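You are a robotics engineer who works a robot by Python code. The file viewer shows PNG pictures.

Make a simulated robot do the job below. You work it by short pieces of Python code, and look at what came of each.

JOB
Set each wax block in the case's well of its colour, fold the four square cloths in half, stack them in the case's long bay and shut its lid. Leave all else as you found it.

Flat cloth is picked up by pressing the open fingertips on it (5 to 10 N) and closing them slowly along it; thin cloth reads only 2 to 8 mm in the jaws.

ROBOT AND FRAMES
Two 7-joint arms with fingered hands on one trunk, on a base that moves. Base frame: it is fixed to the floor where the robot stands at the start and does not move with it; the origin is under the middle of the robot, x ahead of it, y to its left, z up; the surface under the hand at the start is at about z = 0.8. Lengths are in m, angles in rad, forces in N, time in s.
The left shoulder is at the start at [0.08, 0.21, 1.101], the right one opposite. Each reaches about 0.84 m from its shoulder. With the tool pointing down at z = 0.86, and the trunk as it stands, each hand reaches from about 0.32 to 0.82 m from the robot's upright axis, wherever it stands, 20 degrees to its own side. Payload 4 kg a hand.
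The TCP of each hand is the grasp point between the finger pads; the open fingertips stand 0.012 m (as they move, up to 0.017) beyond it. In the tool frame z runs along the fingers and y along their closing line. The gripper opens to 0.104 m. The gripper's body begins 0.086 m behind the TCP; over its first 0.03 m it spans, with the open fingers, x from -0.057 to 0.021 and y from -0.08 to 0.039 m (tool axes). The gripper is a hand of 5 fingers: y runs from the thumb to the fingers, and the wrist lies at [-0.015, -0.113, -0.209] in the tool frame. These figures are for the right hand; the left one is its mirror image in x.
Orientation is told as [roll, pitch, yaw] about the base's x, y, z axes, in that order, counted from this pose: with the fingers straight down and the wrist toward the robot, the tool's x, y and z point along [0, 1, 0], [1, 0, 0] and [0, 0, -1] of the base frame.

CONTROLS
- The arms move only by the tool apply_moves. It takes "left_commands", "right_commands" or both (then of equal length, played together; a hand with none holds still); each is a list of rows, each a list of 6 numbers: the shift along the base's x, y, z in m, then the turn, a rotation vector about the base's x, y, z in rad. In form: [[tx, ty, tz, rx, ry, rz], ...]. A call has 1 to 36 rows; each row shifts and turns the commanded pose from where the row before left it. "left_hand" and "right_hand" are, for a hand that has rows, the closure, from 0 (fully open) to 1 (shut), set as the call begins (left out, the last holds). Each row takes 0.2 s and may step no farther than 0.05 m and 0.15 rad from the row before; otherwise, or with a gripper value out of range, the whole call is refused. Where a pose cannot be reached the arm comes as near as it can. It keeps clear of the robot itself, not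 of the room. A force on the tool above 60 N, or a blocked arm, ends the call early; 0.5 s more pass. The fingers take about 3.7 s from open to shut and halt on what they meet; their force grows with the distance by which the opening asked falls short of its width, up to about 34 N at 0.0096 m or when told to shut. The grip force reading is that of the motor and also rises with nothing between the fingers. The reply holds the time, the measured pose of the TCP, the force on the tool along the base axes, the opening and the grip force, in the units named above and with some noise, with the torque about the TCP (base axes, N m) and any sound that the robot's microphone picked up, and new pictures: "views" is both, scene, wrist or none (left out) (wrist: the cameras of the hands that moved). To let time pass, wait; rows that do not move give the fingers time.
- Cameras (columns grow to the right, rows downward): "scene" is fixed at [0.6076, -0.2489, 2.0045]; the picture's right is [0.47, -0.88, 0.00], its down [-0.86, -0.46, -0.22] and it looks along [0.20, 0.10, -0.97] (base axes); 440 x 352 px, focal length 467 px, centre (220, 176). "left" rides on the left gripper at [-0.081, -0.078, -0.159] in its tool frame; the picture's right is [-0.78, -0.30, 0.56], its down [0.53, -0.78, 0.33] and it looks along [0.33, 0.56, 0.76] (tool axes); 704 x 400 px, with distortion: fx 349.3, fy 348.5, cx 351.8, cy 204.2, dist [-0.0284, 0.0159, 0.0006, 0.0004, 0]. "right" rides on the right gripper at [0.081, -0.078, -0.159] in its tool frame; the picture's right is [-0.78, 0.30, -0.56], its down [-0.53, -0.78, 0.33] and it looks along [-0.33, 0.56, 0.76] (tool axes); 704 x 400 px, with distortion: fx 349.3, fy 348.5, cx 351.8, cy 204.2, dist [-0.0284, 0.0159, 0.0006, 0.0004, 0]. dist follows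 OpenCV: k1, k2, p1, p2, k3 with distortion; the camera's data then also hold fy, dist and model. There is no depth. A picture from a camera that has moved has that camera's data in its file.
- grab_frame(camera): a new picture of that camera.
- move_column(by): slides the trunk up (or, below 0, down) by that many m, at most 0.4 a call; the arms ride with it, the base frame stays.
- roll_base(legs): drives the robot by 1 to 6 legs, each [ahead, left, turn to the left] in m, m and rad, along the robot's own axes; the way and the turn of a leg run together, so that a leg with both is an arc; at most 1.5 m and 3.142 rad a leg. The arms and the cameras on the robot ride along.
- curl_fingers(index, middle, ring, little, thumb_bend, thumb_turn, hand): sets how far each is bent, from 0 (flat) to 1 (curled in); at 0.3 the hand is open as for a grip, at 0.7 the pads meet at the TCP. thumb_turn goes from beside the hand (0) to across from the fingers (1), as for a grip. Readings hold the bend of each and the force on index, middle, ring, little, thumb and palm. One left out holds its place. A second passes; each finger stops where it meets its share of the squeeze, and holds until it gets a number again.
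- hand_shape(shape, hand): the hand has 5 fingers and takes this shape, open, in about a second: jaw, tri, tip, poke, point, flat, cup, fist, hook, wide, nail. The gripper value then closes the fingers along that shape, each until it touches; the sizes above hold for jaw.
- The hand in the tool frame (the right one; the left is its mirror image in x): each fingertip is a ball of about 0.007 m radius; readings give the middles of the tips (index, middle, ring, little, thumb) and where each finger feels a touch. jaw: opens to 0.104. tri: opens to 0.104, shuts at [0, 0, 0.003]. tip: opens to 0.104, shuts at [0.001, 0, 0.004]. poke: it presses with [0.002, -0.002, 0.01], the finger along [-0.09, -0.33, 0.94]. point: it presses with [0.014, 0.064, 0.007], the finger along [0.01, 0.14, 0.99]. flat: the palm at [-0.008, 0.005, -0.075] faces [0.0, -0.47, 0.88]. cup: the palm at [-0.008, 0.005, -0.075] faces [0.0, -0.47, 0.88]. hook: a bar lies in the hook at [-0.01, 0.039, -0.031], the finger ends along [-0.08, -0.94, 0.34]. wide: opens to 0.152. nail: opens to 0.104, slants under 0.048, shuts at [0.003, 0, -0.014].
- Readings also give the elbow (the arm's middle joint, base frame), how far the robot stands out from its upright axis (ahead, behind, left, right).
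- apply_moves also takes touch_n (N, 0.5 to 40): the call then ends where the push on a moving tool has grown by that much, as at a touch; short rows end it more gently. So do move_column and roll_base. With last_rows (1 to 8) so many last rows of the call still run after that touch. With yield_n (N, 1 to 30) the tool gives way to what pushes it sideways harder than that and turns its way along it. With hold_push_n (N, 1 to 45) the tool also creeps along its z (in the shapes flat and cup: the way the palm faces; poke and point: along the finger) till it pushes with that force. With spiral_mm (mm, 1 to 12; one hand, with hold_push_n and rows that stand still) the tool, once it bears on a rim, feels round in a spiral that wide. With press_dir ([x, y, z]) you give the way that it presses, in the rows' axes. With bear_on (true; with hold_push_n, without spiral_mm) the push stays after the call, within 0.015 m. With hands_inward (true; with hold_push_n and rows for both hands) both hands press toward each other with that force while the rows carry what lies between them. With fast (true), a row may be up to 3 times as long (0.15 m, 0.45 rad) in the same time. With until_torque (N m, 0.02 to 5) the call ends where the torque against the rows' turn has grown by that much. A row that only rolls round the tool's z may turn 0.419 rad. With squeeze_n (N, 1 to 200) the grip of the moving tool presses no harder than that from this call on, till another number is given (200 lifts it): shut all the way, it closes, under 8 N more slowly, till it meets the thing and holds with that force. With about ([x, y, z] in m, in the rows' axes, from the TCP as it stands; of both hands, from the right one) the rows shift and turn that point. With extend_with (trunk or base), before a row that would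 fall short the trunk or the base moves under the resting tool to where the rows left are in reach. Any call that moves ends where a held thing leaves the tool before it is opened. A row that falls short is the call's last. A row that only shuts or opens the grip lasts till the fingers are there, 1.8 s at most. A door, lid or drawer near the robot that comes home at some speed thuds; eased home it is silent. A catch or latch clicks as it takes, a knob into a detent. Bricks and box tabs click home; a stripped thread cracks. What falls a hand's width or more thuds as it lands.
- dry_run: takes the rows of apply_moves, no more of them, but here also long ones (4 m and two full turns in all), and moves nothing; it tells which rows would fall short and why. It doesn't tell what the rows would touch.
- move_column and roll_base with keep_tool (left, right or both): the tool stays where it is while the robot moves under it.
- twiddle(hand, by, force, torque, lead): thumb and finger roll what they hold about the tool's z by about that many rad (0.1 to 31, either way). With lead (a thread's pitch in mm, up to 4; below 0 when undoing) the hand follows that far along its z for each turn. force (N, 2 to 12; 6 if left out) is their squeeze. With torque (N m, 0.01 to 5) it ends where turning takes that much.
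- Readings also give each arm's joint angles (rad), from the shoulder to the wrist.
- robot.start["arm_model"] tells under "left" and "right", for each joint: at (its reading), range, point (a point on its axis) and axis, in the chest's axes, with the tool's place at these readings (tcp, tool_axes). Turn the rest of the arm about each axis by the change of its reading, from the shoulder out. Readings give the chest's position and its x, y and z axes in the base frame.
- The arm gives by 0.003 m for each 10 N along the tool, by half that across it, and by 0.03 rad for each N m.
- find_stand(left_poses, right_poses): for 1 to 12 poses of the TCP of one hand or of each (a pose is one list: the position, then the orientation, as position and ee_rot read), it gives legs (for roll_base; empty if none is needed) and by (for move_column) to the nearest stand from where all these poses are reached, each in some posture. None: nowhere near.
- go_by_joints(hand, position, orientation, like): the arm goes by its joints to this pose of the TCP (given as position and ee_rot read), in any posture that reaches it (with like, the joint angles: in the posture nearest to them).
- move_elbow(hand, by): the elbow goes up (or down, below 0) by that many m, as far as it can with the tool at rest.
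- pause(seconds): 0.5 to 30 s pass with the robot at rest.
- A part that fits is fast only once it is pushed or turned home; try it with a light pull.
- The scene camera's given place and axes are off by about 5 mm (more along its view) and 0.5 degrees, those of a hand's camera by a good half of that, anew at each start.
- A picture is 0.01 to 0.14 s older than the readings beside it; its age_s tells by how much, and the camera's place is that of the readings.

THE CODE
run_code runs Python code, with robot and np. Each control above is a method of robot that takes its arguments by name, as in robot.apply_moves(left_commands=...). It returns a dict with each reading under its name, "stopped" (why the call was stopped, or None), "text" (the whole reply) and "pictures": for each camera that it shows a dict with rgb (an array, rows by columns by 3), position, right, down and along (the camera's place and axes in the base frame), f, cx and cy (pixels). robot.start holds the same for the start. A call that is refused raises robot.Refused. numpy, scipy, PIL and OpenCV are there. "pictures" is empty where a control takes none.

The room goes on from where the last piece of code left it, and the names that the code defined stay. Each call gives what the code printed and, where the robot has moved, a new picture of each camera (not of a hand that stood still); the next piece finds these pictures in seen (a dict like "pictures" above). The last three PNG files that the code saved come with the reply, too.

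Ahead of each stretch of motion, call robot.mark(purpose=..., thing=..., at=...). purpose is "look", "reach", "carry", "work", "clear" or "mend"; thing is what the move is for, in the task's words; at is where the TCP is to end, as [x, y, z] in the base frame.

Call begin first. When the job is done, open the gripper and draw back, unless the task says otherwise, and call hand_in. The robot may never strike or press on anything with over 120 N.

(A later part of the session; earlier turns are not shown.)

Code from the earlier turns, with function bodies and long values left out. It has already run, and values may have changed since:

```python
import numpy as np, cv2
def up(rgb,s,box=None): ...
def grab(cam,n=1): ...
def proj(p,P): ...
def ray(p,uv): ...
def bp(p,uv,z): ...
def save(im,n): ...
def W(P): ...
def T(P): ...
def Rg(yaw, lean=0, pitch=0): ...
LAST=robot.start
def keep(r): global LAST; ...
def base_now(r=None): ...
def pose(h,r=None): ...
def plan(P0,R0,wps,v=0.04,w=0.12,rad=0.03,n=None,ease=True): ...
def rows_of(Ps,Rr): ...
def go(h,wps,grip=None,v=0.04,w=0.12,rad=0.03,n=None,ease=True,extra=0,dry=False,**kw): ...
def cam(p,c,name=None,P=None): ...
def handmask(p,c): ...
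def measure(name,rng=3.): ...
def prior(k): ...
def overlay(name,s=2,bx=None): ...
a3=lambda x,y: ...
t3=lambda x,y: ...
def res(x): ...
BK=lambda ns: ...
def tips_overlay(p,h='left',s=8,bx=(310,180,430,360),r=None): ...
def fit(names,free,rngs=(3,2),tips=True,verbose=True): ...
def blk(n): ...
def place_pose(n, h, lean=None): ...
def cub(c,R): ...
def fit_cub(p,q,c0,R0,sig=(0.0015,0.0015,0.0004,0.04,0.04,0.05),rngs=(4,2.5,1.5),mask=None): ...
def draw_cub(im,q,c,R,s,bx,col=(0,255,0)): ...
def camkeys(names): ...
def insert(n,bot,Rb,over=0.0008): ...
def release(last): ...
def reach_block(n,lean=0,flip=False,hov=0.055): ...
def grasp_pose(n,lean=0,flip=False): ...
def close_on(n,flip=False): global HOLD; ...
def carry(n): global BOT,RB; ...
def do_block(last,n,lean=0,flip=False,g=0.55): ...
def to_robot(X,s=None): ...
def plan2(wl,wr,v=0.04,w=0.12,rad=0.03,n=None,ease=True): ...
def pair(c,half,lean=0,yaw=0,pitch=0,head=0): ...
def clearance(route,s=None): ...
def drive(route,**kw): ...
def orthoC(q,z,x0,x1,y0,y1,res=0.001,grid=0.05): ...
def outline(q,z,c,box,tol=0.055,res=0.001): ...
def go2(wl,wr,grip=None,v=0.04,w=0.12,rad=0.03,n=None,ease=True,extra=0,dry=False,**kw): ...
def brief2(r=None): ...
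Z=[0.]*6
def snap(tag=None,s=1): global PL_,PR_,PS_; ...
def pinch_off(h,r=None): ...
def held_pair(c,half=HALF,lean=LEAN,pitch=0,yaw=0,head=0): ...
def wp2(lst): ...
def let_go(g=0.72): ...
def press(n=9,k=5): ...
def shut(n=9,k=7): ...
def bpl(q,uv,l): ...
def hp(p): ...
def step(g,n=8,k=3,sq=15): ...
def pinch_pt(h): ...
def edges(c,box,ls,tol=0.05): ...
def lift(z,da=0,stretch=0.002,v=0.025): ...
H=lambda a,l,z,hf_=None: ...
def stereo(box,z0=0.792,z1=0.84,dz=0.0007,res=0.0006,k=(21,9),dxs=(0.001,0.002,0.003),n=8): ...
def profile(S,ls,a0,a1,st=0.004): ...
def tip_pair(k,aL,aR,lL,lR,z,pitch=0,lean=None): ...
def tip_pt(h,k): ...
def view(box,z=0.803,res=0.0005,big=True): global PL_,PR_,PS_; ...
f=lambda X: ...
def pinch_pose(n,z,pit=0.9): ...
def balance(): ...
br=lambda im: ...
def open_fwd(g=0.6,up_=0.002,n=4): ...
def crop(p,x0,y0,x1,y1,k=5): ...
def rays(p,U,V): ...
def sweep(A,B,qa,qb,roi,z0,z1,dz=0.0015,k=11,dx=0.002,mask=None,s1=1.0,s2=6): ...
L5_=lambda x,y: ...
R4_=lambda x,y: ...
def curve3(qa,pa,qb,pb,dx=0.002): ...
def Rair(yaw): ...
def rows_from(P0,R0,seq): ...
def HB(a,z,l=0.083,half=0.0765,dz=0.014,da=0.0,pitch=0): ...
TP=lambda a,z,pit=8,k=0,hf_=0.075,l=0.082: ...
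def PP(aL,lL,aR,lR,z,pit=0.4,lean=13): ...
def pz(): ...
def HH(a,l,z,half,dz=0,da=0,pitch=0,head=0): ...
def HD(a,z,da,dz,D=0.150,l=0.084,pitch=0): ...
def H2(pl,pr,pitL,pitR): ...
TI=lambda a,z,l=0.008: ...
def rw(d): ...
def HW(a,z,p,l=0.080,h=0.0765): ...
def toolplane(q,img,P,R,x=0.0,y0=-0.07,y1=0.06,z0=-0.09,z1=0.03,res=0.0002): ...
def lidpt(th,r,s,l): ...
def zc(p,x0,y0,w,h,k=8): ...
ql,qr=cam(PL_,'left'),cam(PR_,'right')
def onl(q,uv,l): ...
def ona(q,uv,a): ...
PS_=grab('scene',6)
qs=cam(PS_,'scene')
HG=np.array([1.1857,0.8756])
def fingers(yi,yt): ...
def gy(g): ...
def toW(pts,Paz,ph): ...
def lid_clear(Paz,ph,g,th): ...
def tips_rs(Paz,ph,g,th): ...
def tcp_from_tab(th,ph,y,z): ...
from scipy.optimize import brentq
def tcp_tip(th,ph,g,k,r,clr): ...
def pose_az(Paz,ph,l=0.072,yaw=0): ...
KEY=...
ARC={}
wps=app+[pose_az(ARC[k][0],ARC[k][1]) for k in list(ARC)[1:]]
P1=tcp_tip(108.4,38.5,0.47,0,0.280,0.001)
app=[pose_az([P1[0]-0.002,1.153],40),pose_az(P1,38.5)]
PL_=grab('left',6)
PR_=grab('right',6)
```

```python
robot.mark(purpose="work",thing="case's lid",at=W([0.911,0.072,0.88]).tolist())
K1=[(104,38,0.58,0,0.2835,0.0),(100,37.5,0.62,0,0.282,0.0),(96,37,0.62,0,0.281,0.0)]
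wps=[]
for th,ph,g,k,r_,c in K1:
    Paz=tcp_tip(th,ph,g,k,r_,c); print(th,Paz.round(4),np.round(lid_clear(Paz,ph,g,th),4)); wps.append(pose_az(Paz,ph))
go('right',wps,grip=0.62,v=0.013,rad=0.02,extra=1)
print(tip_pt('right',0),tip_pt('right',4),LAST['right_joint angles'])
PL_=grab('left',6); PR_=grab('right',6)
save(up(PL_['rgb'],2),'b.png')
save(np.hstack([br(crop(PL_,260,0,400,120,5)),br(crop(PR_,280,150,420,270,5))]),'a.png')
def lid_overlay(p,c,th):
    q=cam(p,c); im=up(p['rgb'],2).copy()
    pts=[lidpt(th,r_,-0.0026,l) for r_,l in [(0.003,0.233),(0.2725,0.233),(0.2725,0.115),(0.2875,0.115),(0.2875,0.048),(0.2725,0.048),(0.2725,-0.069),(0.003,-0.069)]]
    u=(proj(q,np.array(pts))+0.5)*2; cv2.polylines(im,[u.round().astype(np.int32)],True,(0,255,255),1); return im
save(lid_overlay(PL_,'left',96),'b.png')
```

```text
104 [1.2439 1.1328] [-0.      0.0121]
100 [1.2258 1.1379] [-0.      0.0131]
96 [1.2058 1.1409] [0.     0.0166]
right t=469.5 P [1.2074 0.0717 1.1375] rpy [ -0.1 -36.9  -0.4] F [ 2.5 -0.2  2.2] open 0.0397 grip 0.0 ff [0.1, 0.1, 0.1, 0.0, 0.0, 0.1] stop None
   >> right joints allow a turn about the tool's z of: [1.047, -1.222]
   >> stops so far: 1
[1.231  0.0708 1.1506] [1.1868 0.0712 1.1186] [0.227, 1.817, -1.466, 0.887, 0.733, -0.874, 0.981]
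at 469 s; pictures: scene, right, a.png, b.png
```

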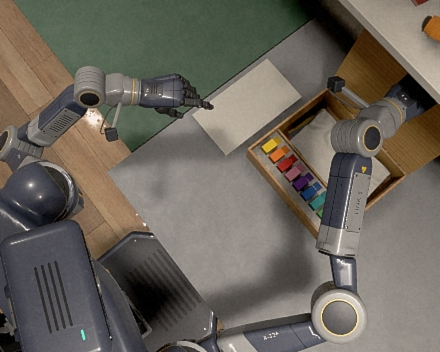

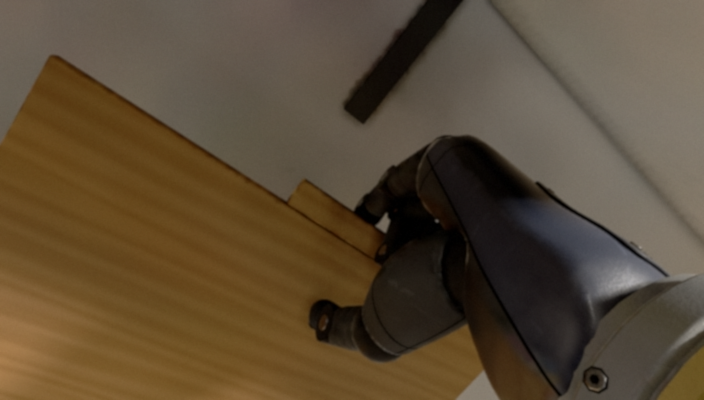

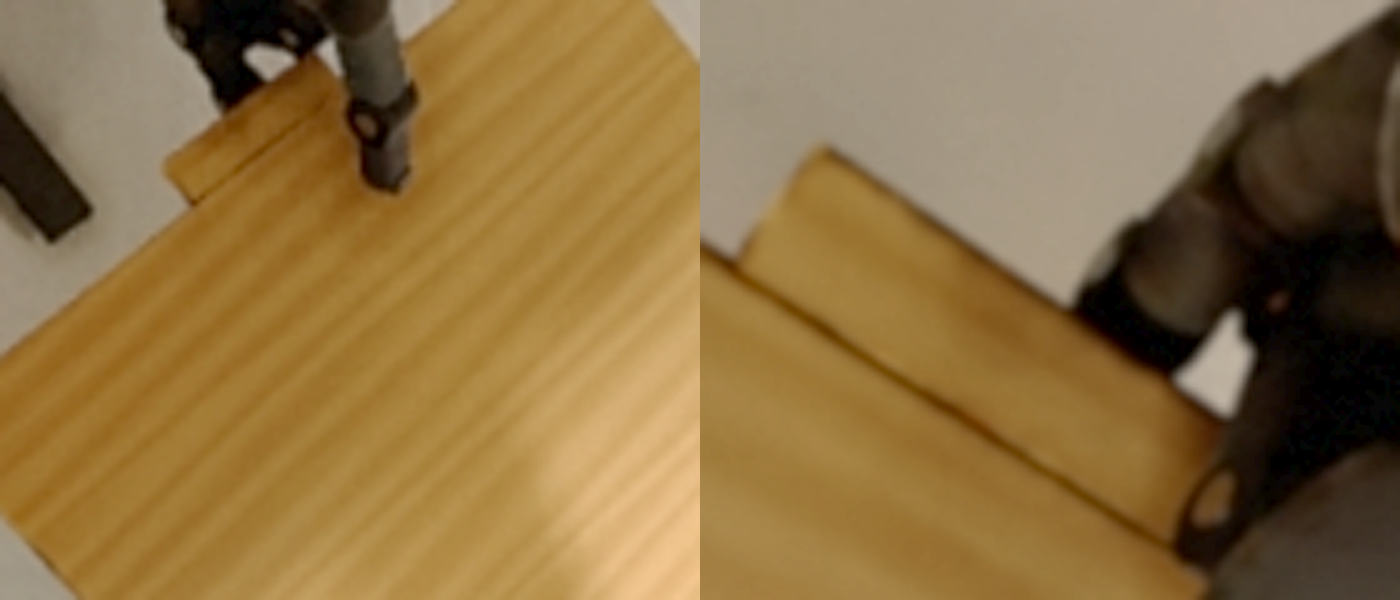

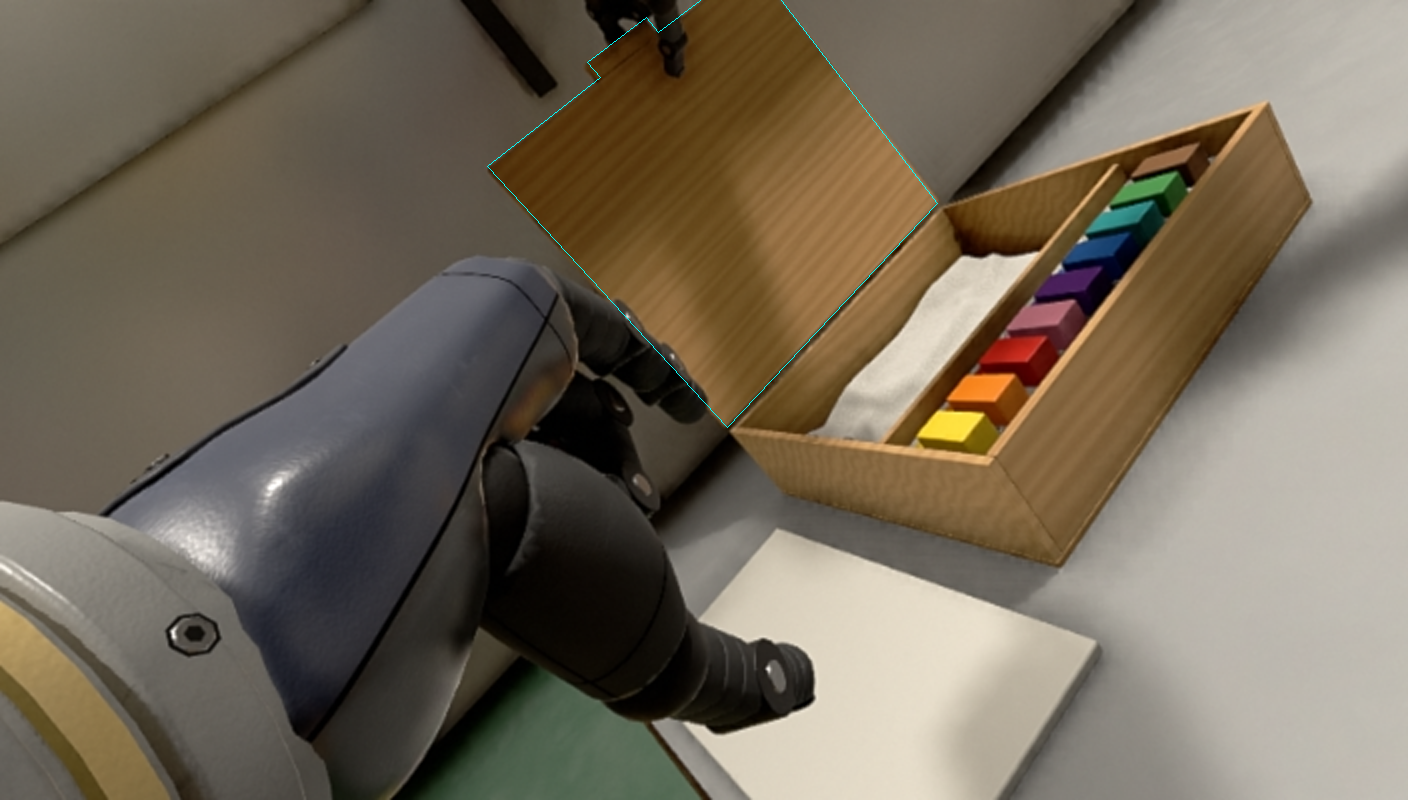

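```python
K2=[(90,37,0.72,0,0.279,0.0),(82,36,0.80,0,0.277,0.0),(74,36,0.82,0,0.275,0.002),(65,37,0.82,1,0.267,0.004),(55,38,0.82,1,0.269,0.003),(45,40,0.82,1,0.270,0.002)]
wps=[]
for th,ph,g,k,r_,c in K2:
    Paz=tcp_tip(th,ph,g,k,r_,c); print(th,Paz.round(4),np.round(lid_clear(Paz,ph,g,th),4)); wps.append(pose_az(Paz,ph))
go('right',wps,grip=0.82,v=0.016,rad=0.03,extra=1)
print(tip_pt('right',0),tip_pt('right',4),LAST['right_joint angles'],T(np.array(LAST['right_elbow'])))
PL_=grab('left',6); PR_=grab('right',6)
save(br(crop(PR_,260,150,440,330,5)),'a.png')
save(lid_overlay(PL_,'left',45),'b.png')
```

```text
90 [1.1795 1.145 ] [0.     0.0131]
82 [1.1421 1.1446] [0.     0.0114]
74 [1.1064 1.137 ] [0.002  0.0104]
65 [1.0729 1.1256] [0.0097 0.004 ]
55 [1.0332 1.1027] [0.0114 0.003 ]
45 [0.9983 1.0727] [0.0123 0.002 ]
right t=472.1 P [1.051  0.0712 1.1135] rpy [  0.2 -37.1  -0.1] F [1.9 0.3 3.4] open 0.0179 grip 0.0 ff [0.0, 0.1, 0.0, 0.0, 0.3, 0.0] stop stopped in row 12 (right hand): the held thing left the tool; the commanded pose is now the measured one
   >> right joints allow a turn about the tool's z of: [1.745, 0.0]
   >> stops so far: 1
   >> stopped in row 12 (right hand): the held thing left the tool; the commanded pose is now the measured one
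[1.0672 0.0711 1.1208] [1.0388 0.0719 1.0993] [0.541, 1.873, -1.428, 1.665, 0.651, -1.23, 1.354] [ 0.7368 -0.2283  1.187 ]
at 472 s; pictures: scene, right, a.png, b.png
```

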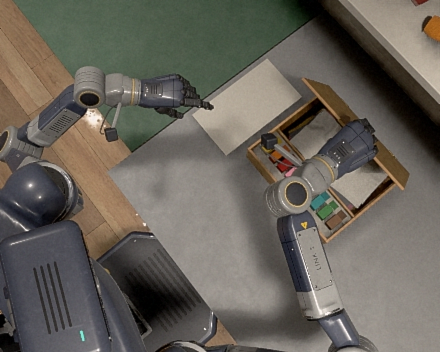

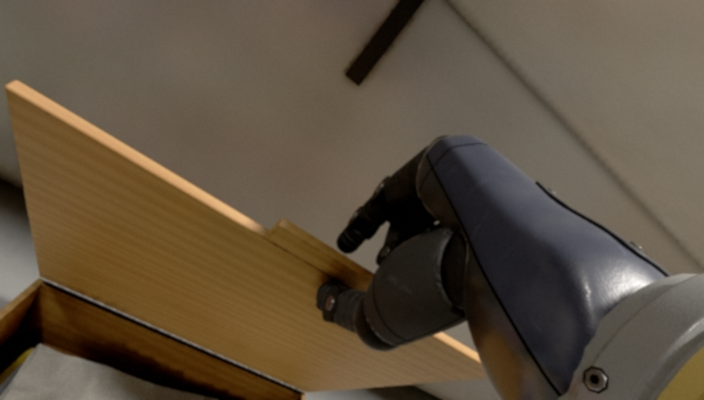

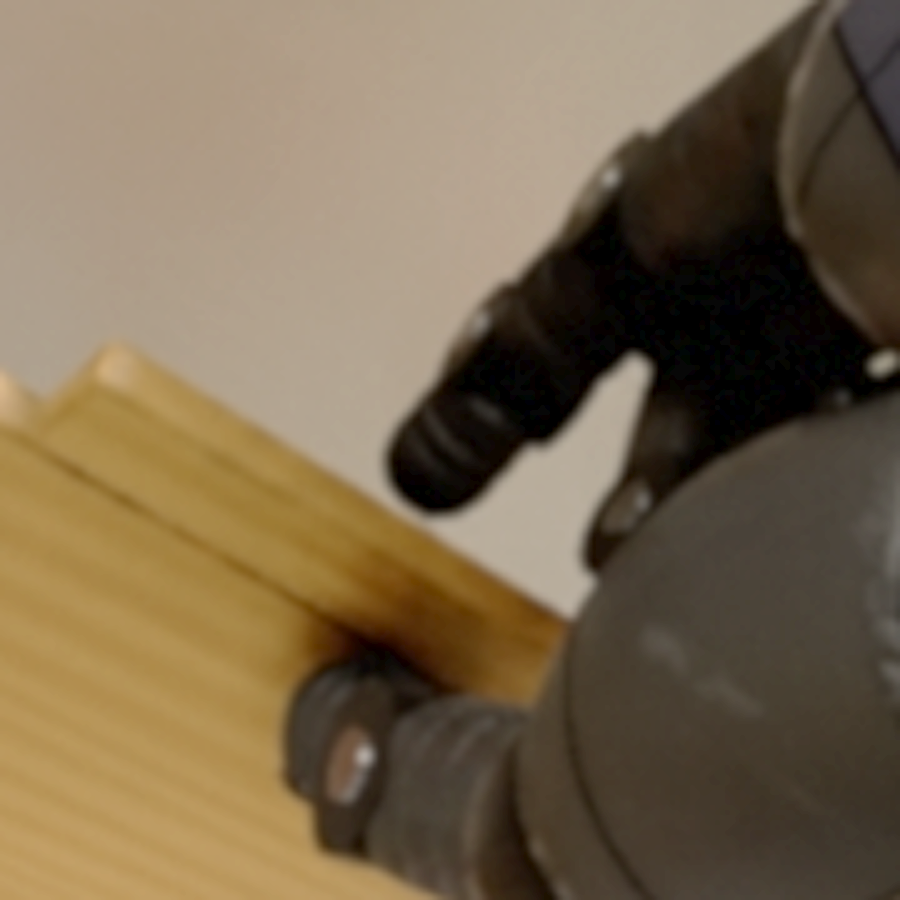

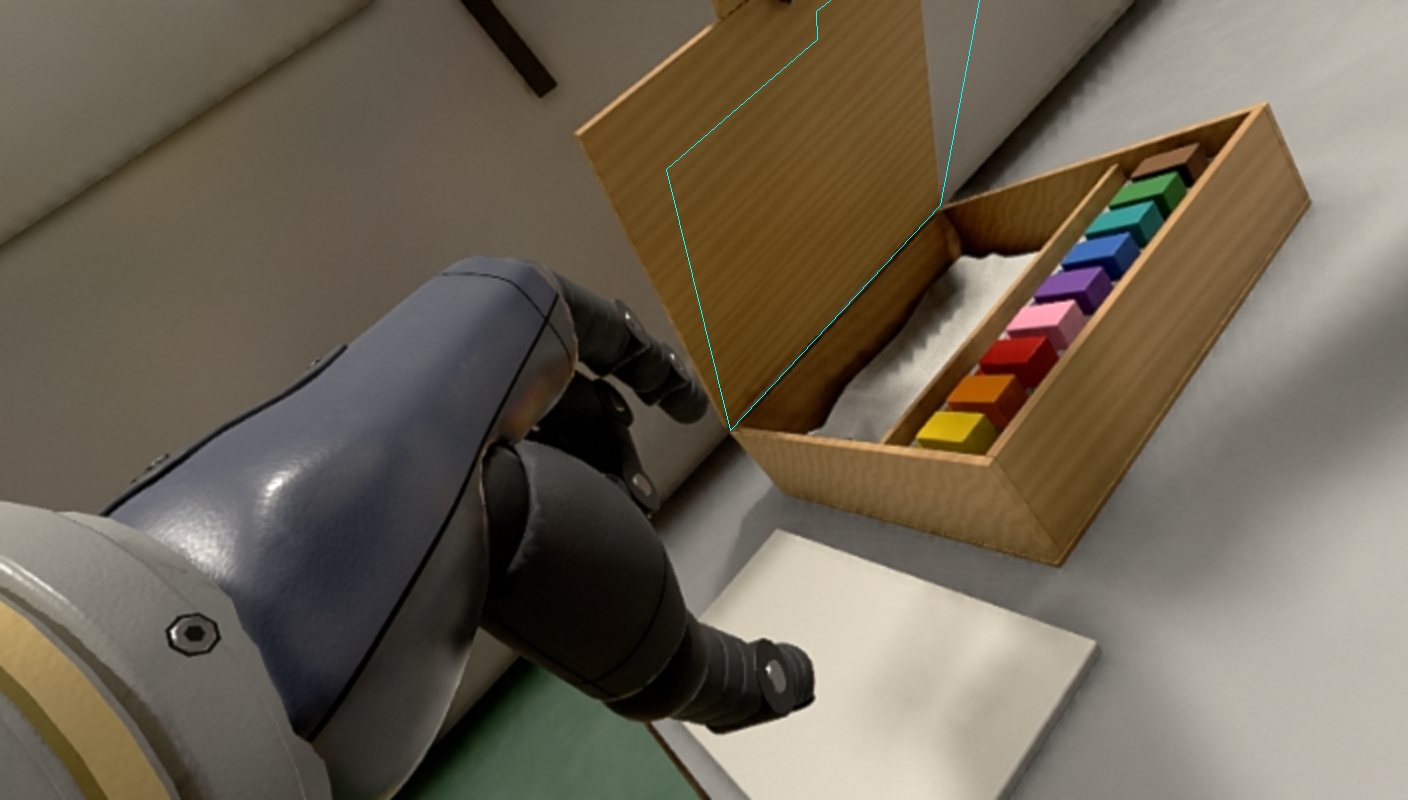

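```python
K3=[(52,38.5,0.82,1,0.269,0.001),(45,40,0.82,1,0.270,0.001),(35,42,0.82,1,0.271,0.001),(25,44,0.82,1,0.273,0.001),(18,46,0.82,1,0.275,0.0),(12,47,0.82,1,0.278,0.0),(7,48,0.82,1,0.281,0.0)]
wps=[]
for th,ph,g,k,r_,c in K3:
    Paz=tcp_tip(th,ph,g,k,r_,c); wps.append(pose_az(Paz,ph))
r=go('right',wps,v=0.018,rad=0.03,dry=True)
if 'every row is in reach' in r['text']:
    go('right',wps,v=0.018,rad=0.03,extra=1)
    print(tip_pt('right',0),tip_pt('right',4),LAST['right_joint angles'],T(np.array(LAST['right_elbow'])))
    PL_=grab('left',6); PR_=grab('right',6)
    save(br(crop(PR_,260,170,440,350,5)),'a.png')
    save(lid_overlay(PL_,'left',7),'b.png')
```

```text
15 every row is in reach
right fingertips at the last pose, as now bent (base frame): [[0.884, -0.297, 0.924], [0.83, -0.283, 0.945], [0.817, -0.295, 0.948], [0.807, -0.304, 0.951], [0.862, -0.287, 0.899]]
right t=475.8 P [0.9146 0.0723 0.9141] rpy [ -0.1 -47.8   0.2] F [ 1.2 -0.6  3.7] open 0.0163 grip 0.1 ff [0.0, 0.0, 0.0, 0.0, 1.2, 0.0] stop None
   >> right joints allow a turn about the tool's z of: [3.84, -0.524]
   >> stops so far: 1
[0.9291 0.0722 0.9243] [0.9052 0.073  0.8976] [0.471, 1.459, -2.114, 2.124, -0.243, -1.731, 1.981] [ 0.7591 -0.2144  1.077 ]
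at 476 s; pictures: scene, right, a.png, b.png
```

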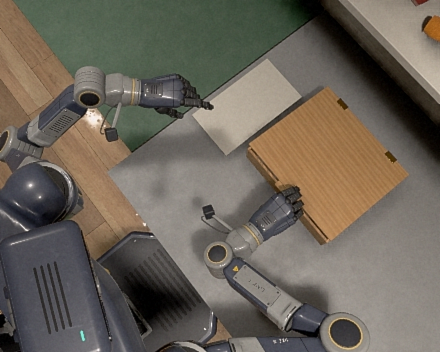

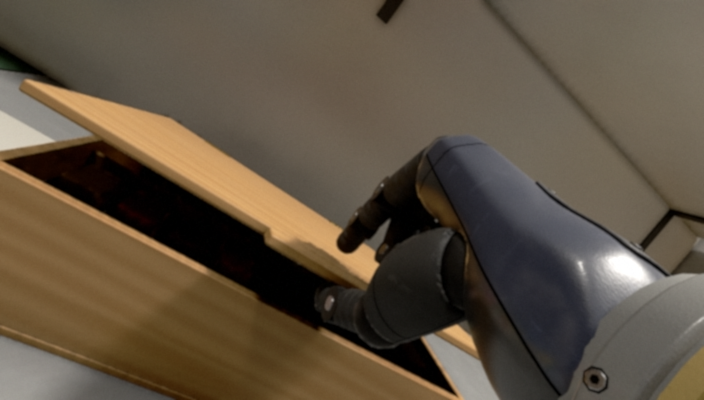

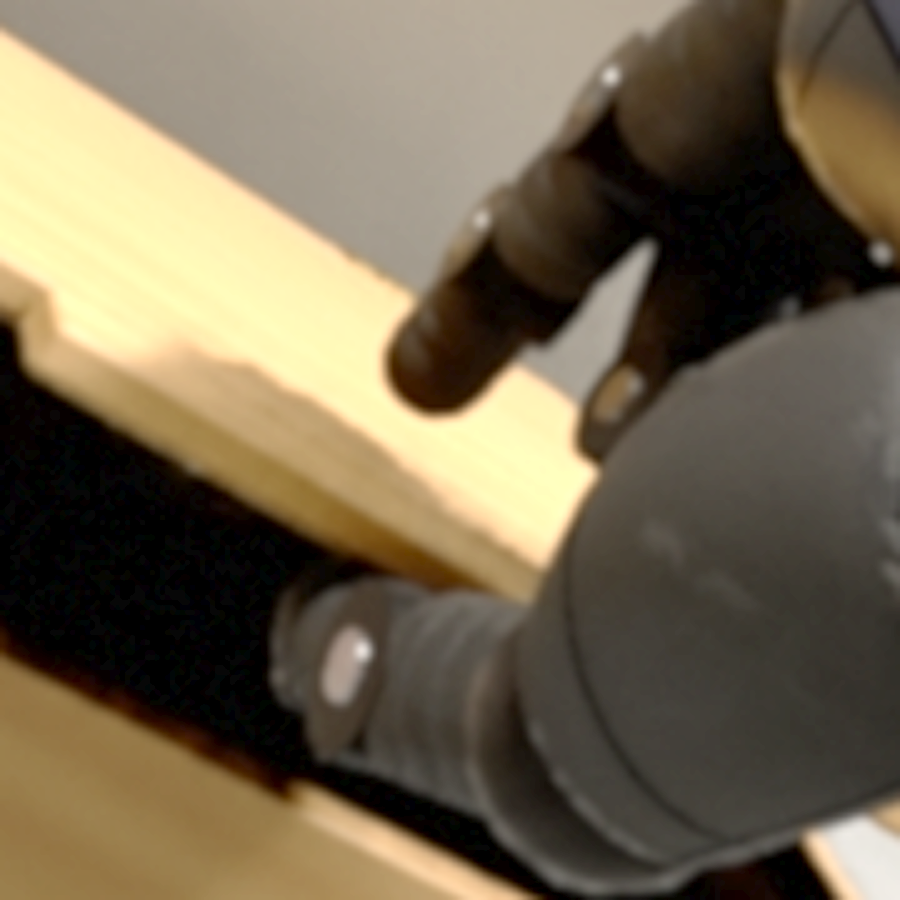

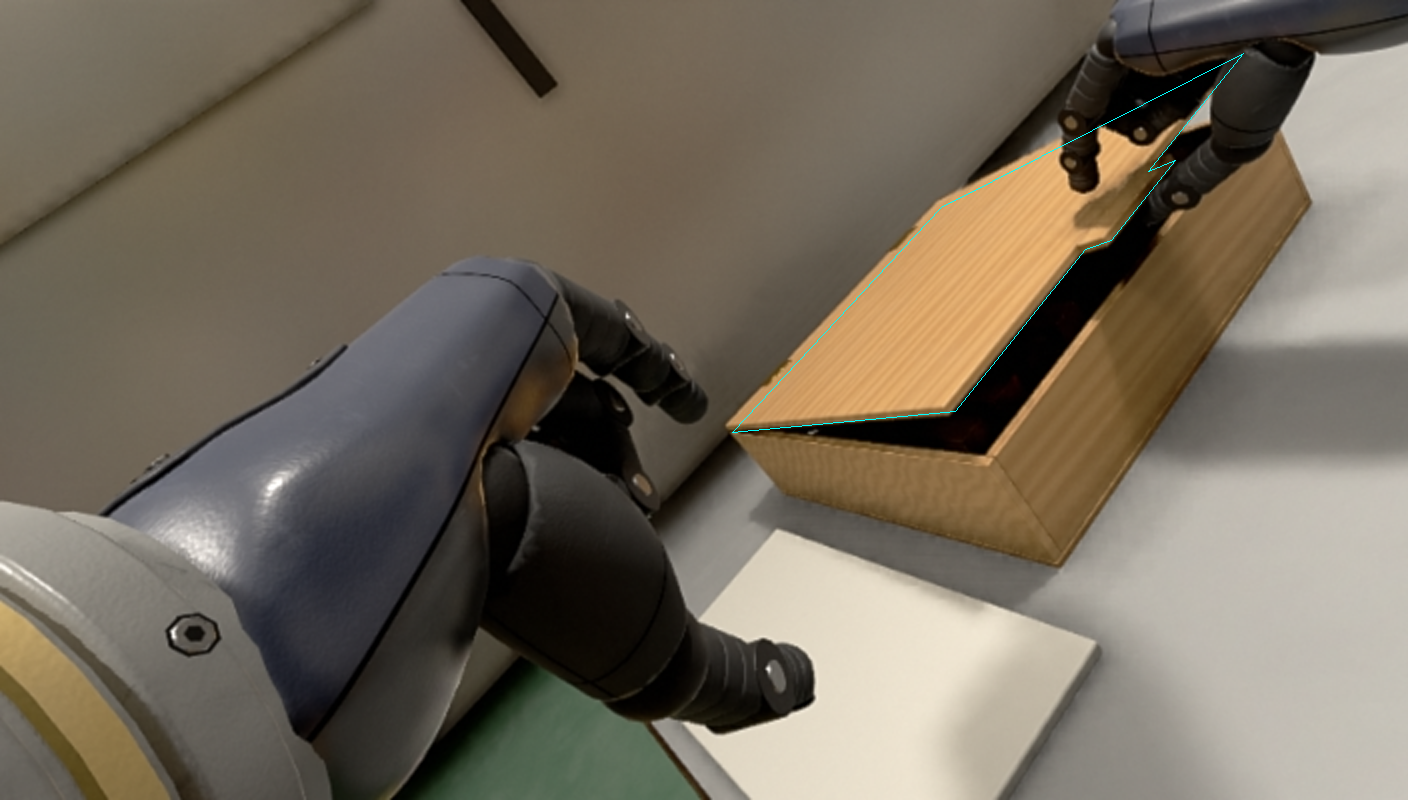

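```python
wps=[pose_az([0.9112,0.899],48),pose_az([0.9108,0.8785],48)]
go('right',wps,v=0.0055,rad=0.005,extra=2)
print(tip_pt('right',0),tip_pt('right',4)); print([x for x in LAST['text'].split('\n') if 'sound' in x or 'heard' in x or 'thud' in x or 'click' in x])
PL_=grab('left',6); PR_=grab('right',6)
save(up(PR_['rgb'],2),'a.png')
save(lid_overlay(PL_,'left',0),'b.png')
```

```text
right t=477.8 P [0.9115 0.072  0.879 ] rpy [  0.4 -48.1  -0.1] F [ 2.1 -1.7  6. ] open 0.0182 grip 0.0 ff [0.0, 0.0, 0.0, 0.0, 0.0, 0.1] stop None
   >> right joints allow a turn about the tool's z of: [4.014, -0.873]
   >> stops so far: 1
[0.926  0.0719 0.8893] [0.9022 0.0726 0.8641]
[]
at 478 s; pictures: scene, right, a.png, b.png
```

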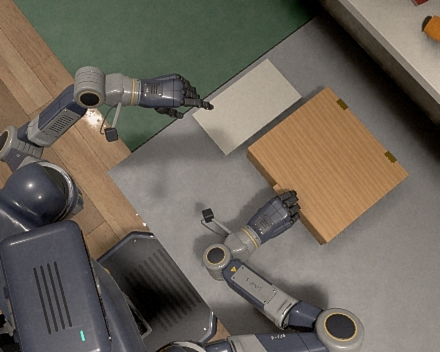

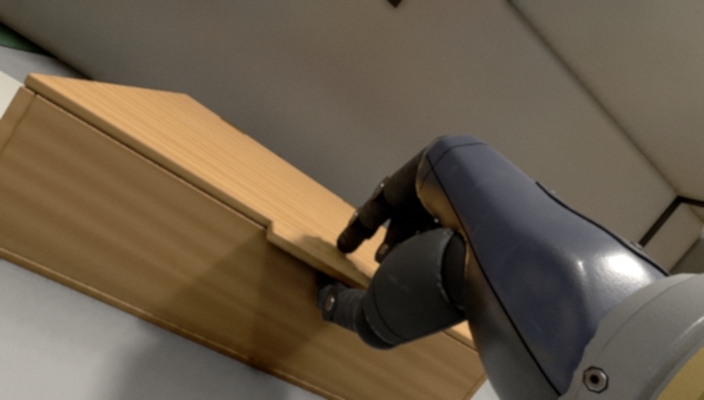

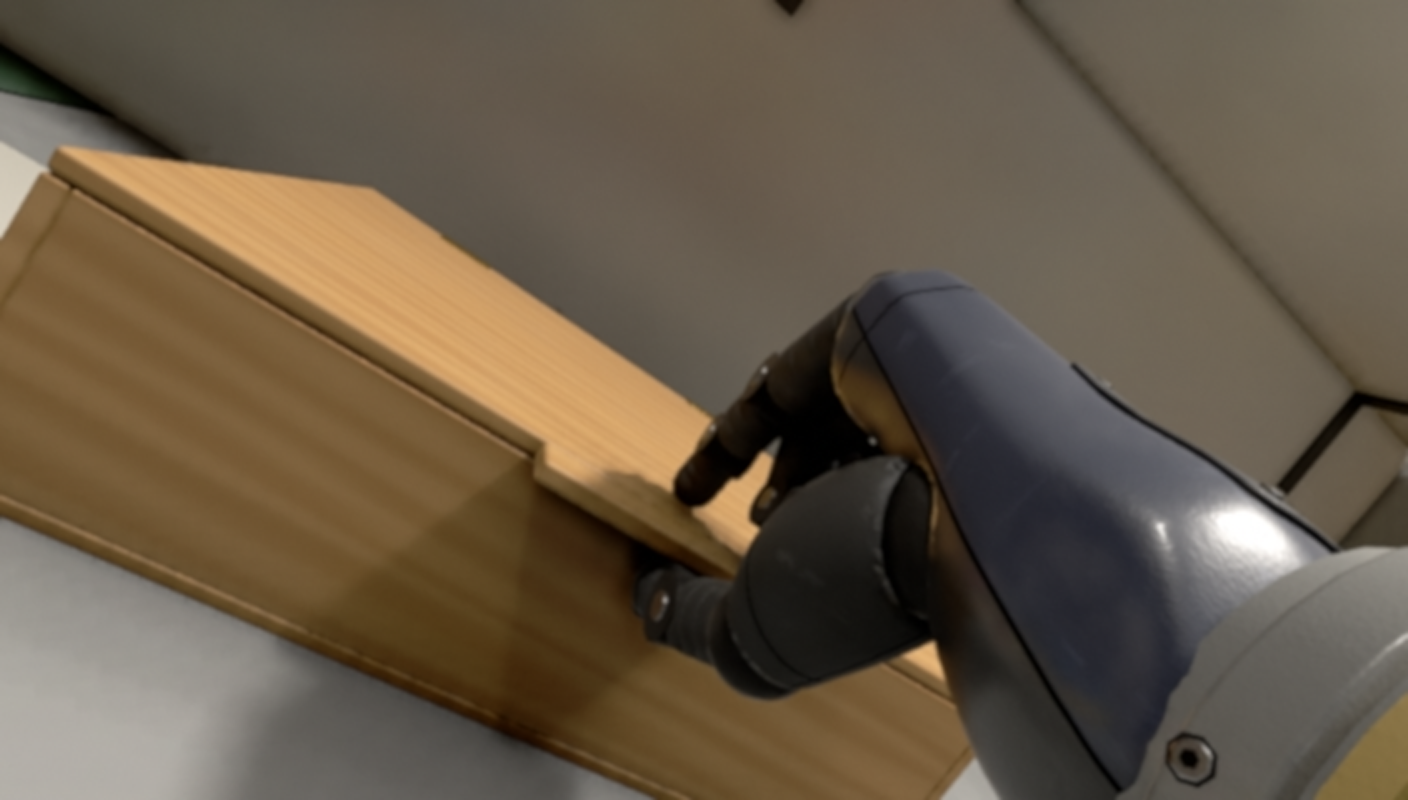

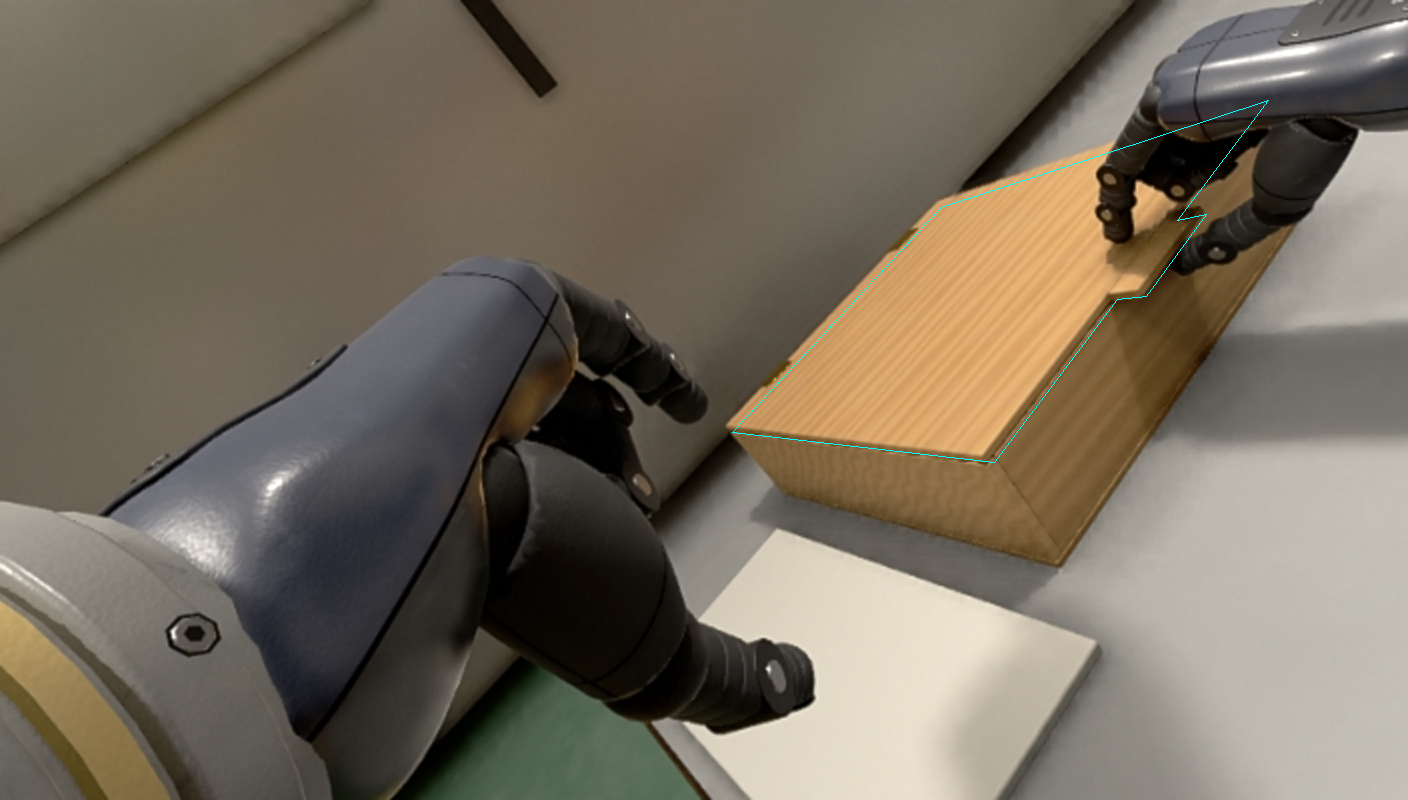

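```python
end=np.array([0.82,-0.08,1.0])
robot.mark(purpose="clear",thing="case's lid",at=W(end).tolist())
P,R=pose('right')
wps=[(P+[-0.015,0,0.0],None),(P+[-0.04,-0.004,0.004],None),(np.array([0.85,-0.01,0.94]),Rg(5,0,-38)),(end,Rg(10,0,-25))]
r=go('right',wps,v=0.018,rad=0.02,dry=True)
if 'every row is in reach' in r['text']:
    rows=rows_of(*plan(P,R,wps,0.018,0.12,0.02))
    r=keep(robot.apply_moves(right_commands=rows+[Z],left_commands=[Z]*(len(rows)+1),right_hand=0.0,left_hand=0.0)); brief2()
    print([x for x in LAST['text'].split('\n') if 'sound' in x or 'heard' in x or 'thud' in x])
PL_=grab('left',8); PR_=grab('right',8); PS_=grab('scene',8)
save(up(PR_['rgb'],2),'a.png'); save(up(PL_['rgb'],2),'b.png')
st=robot.start['pictures']['scene']['rgb']
save(np.hstack([up(st,2),up(PS_['rgb'],2)]),'c.png')
```

```text
14 right hand would fall short: row 9, 10, 11, 12, 13, 14 (row 9: the arm would meet the robot's body; short by 0.008 m and 0.017 rad; another posture of the arm reaches the last pose; with extend_with the robot looks for a place from which the rows are in reach)
right fingertips at the last pose, as now bent (base frame): [[0.74, -0.398, 1.003], [0.698, -0.397, 1.041], [0.689, -0.412, 1.047], [0.681, -0.422, 1.052], [0.709, -0.391, 0.99]]
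at 478 s; pictures: scene, a.png, b.png, c.png
```

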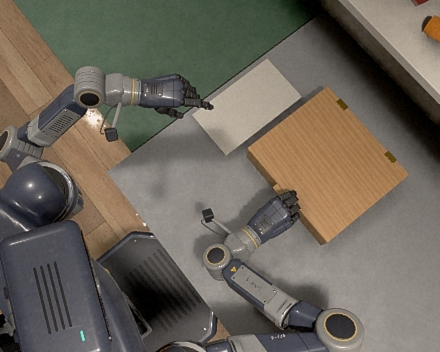

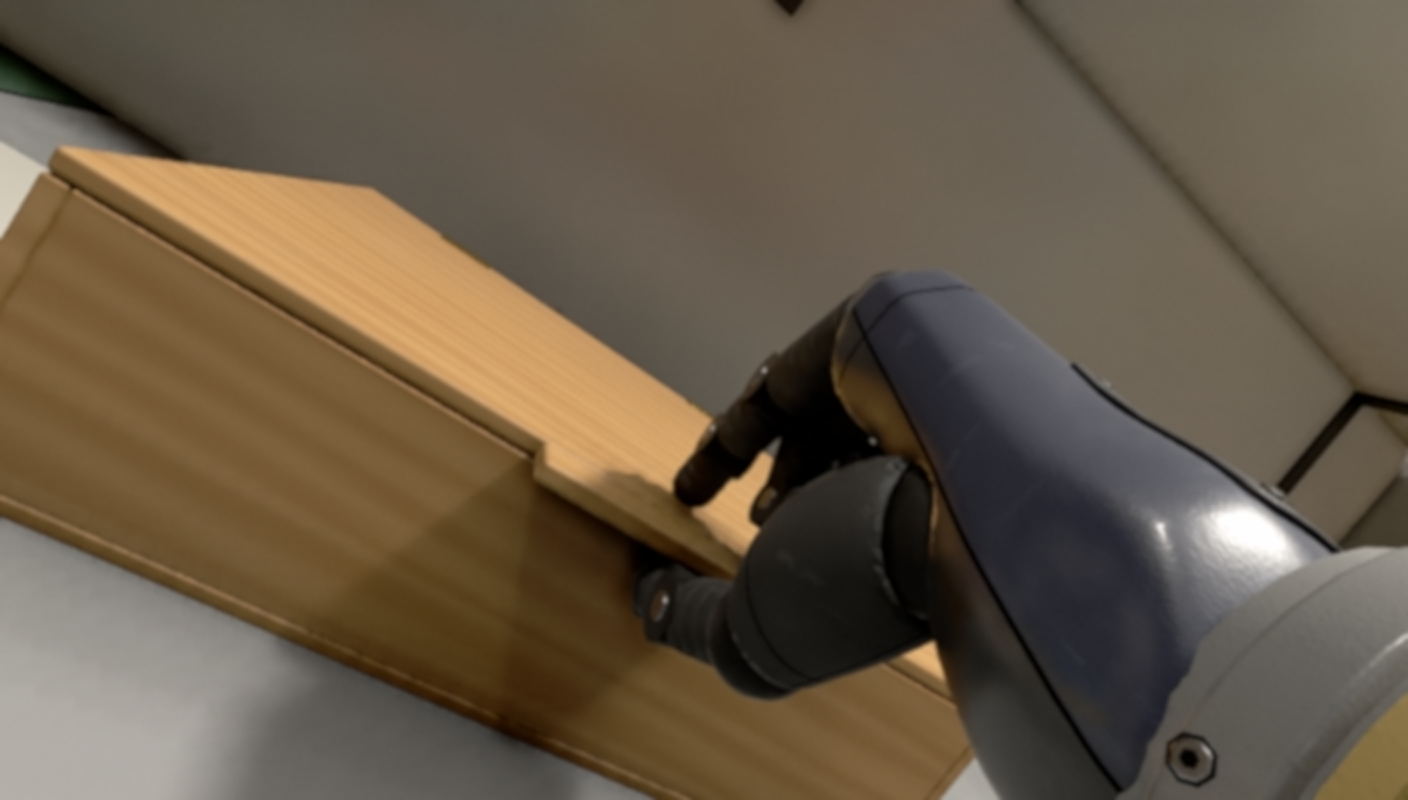

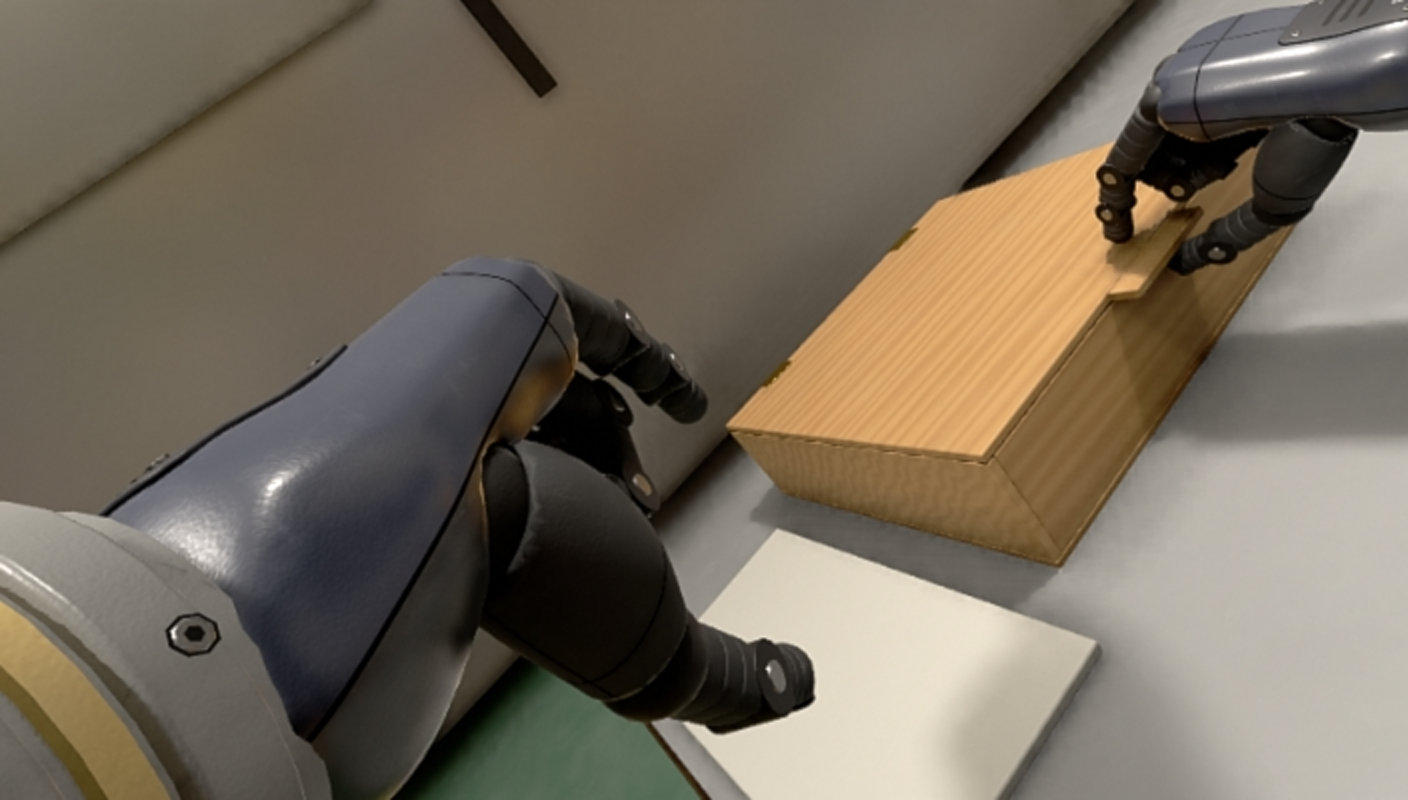

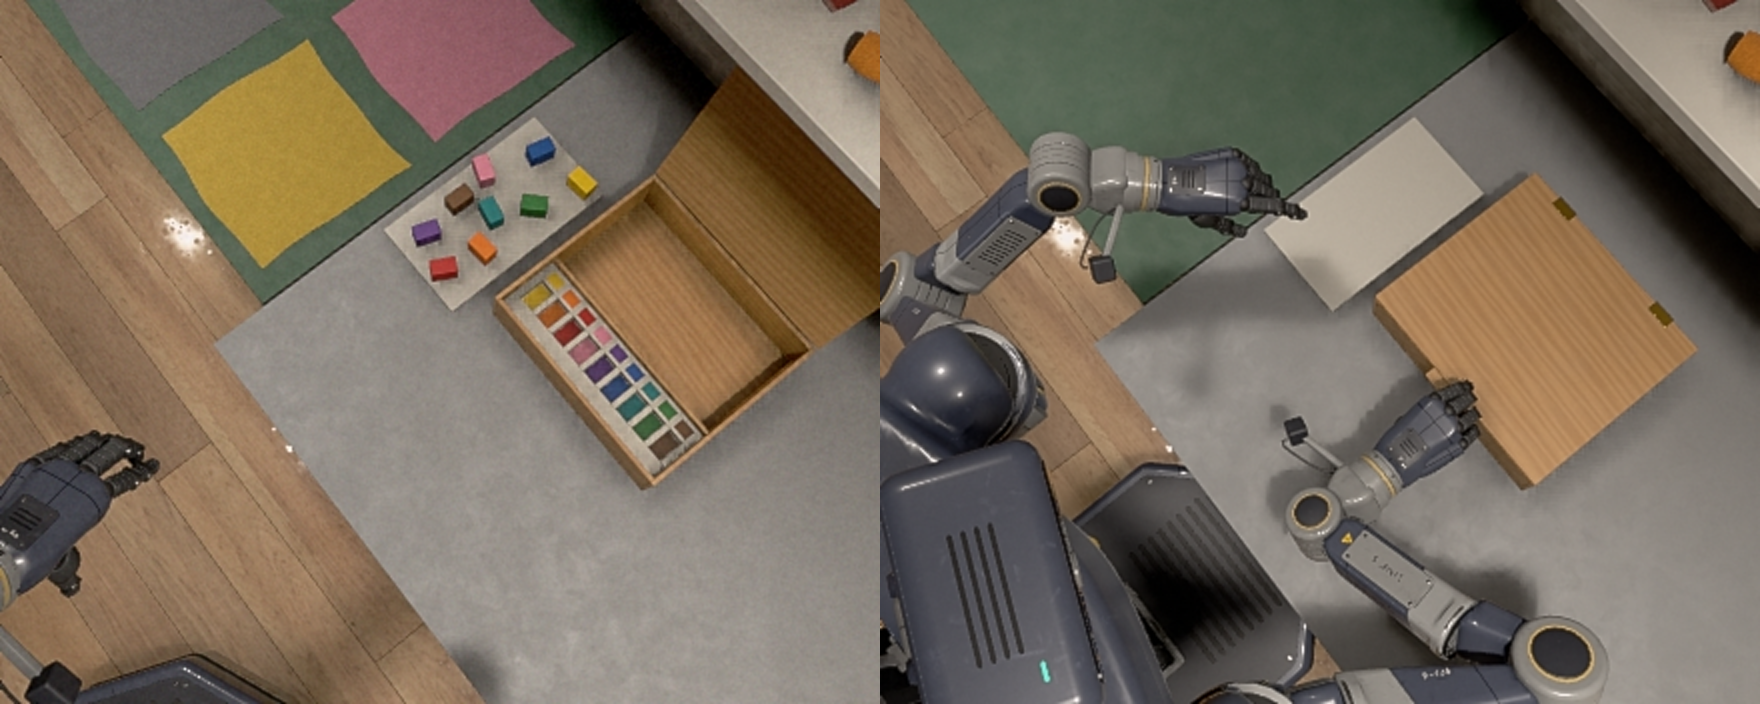

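```python
P,R=pose('right')
end=np.array([0.878,0.072,0.965])
robot.mark(purpose="clear",thing="case's lid",at=W(end-[0.13,0,0]).tolist())
wps=[(P+[-0.015,0,0.0],None),(P+[-0.036,0,0.004],None),(end,Rg(0,0,-36))]
r=go('right',wps,v=0.014,rad=0.02,dry=True)
if 'every row is in reach' in r['text']:
    rows=rows_of(*plan(P,R,wps,0.014,0.12,0.02))
    r=keep(robot.apply_moves(right_commands=rows+[Z]*2,left_commands=[Z]*(len(rows)+2),right_hand=0.0,left_hand=0.0)); brief2()
    print([x for x in LAST['text'].split('\n') if 'sound' in x or 'heard' in x or 'thud' in x])
    s=base_now()
    if r['stopped'] is None:
        drive([(s[0]-0.13,s[1]-0.003,s[2])]); brief2()
PL_=grab('left',8); PR_=grab('right',8); PS_=grab('scene',8)
save(up(PR_['rgb'],2),'a.png'); save(up(PL_['rgb'],2),'b.png')
save(np.hstack([up(st,2),up(PS_['rgb'],2)]),'c.png')
```

```text
10 every row is in reach
right fingertips at the last pose, as now bent (base frame): [[0.851, -0.283, 0.972], [0.804, -0.273, 1.001], [0.792, -0.284, 1.006], [0.782, -0.293, 1.01], [0.825, -0.272, 0.953]]
left t=480.5 P [0.8504 0.3597 0.99  ] rpy [ -0.4 -35.3 -37.9] F [-0.1 -2.   1.2] open 0.1014 grip 0.0 ff [0.1, 0.1, 0.1, 0.1, 0.1, 0.0]
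right t=480.5 P [0.878  0.072  0.9654] rpy [ -0.2 -36.   -0.1] F [1.8 0.1 1.4] open 0.1034 grip 0.0 ff [0.1, 0.1, 0.0, 0.1, 0.1, 0.1]
   >> stops so far: 1
[]
clearance 0.077
t 482.3 base [0.2885 0.1367 0.7692] None
left t=482.3 P [0.7258 0.3563 0.9898] rpy [ -0.4 -35.3 -38. ] F [ 0.4 -2.   0.4] open 0.1014 grip 0.0 ff [0.0, 0.0, 0.0, 0.0, 0.0, 0.0]
right t=482.3 P [0.7527 0.0688 0.965 ] rpy [ -0.2 -36.   -0.2] F [2.1 0.4 2.6] open 0.1034 grip 0.1 ff [0.0, 0.0, 0.0, 0.0, 0.1, 0.1]
   >> stops so far: 1
at 482 s; pictures: scene, right, left, a.png, b.png, c.png
```

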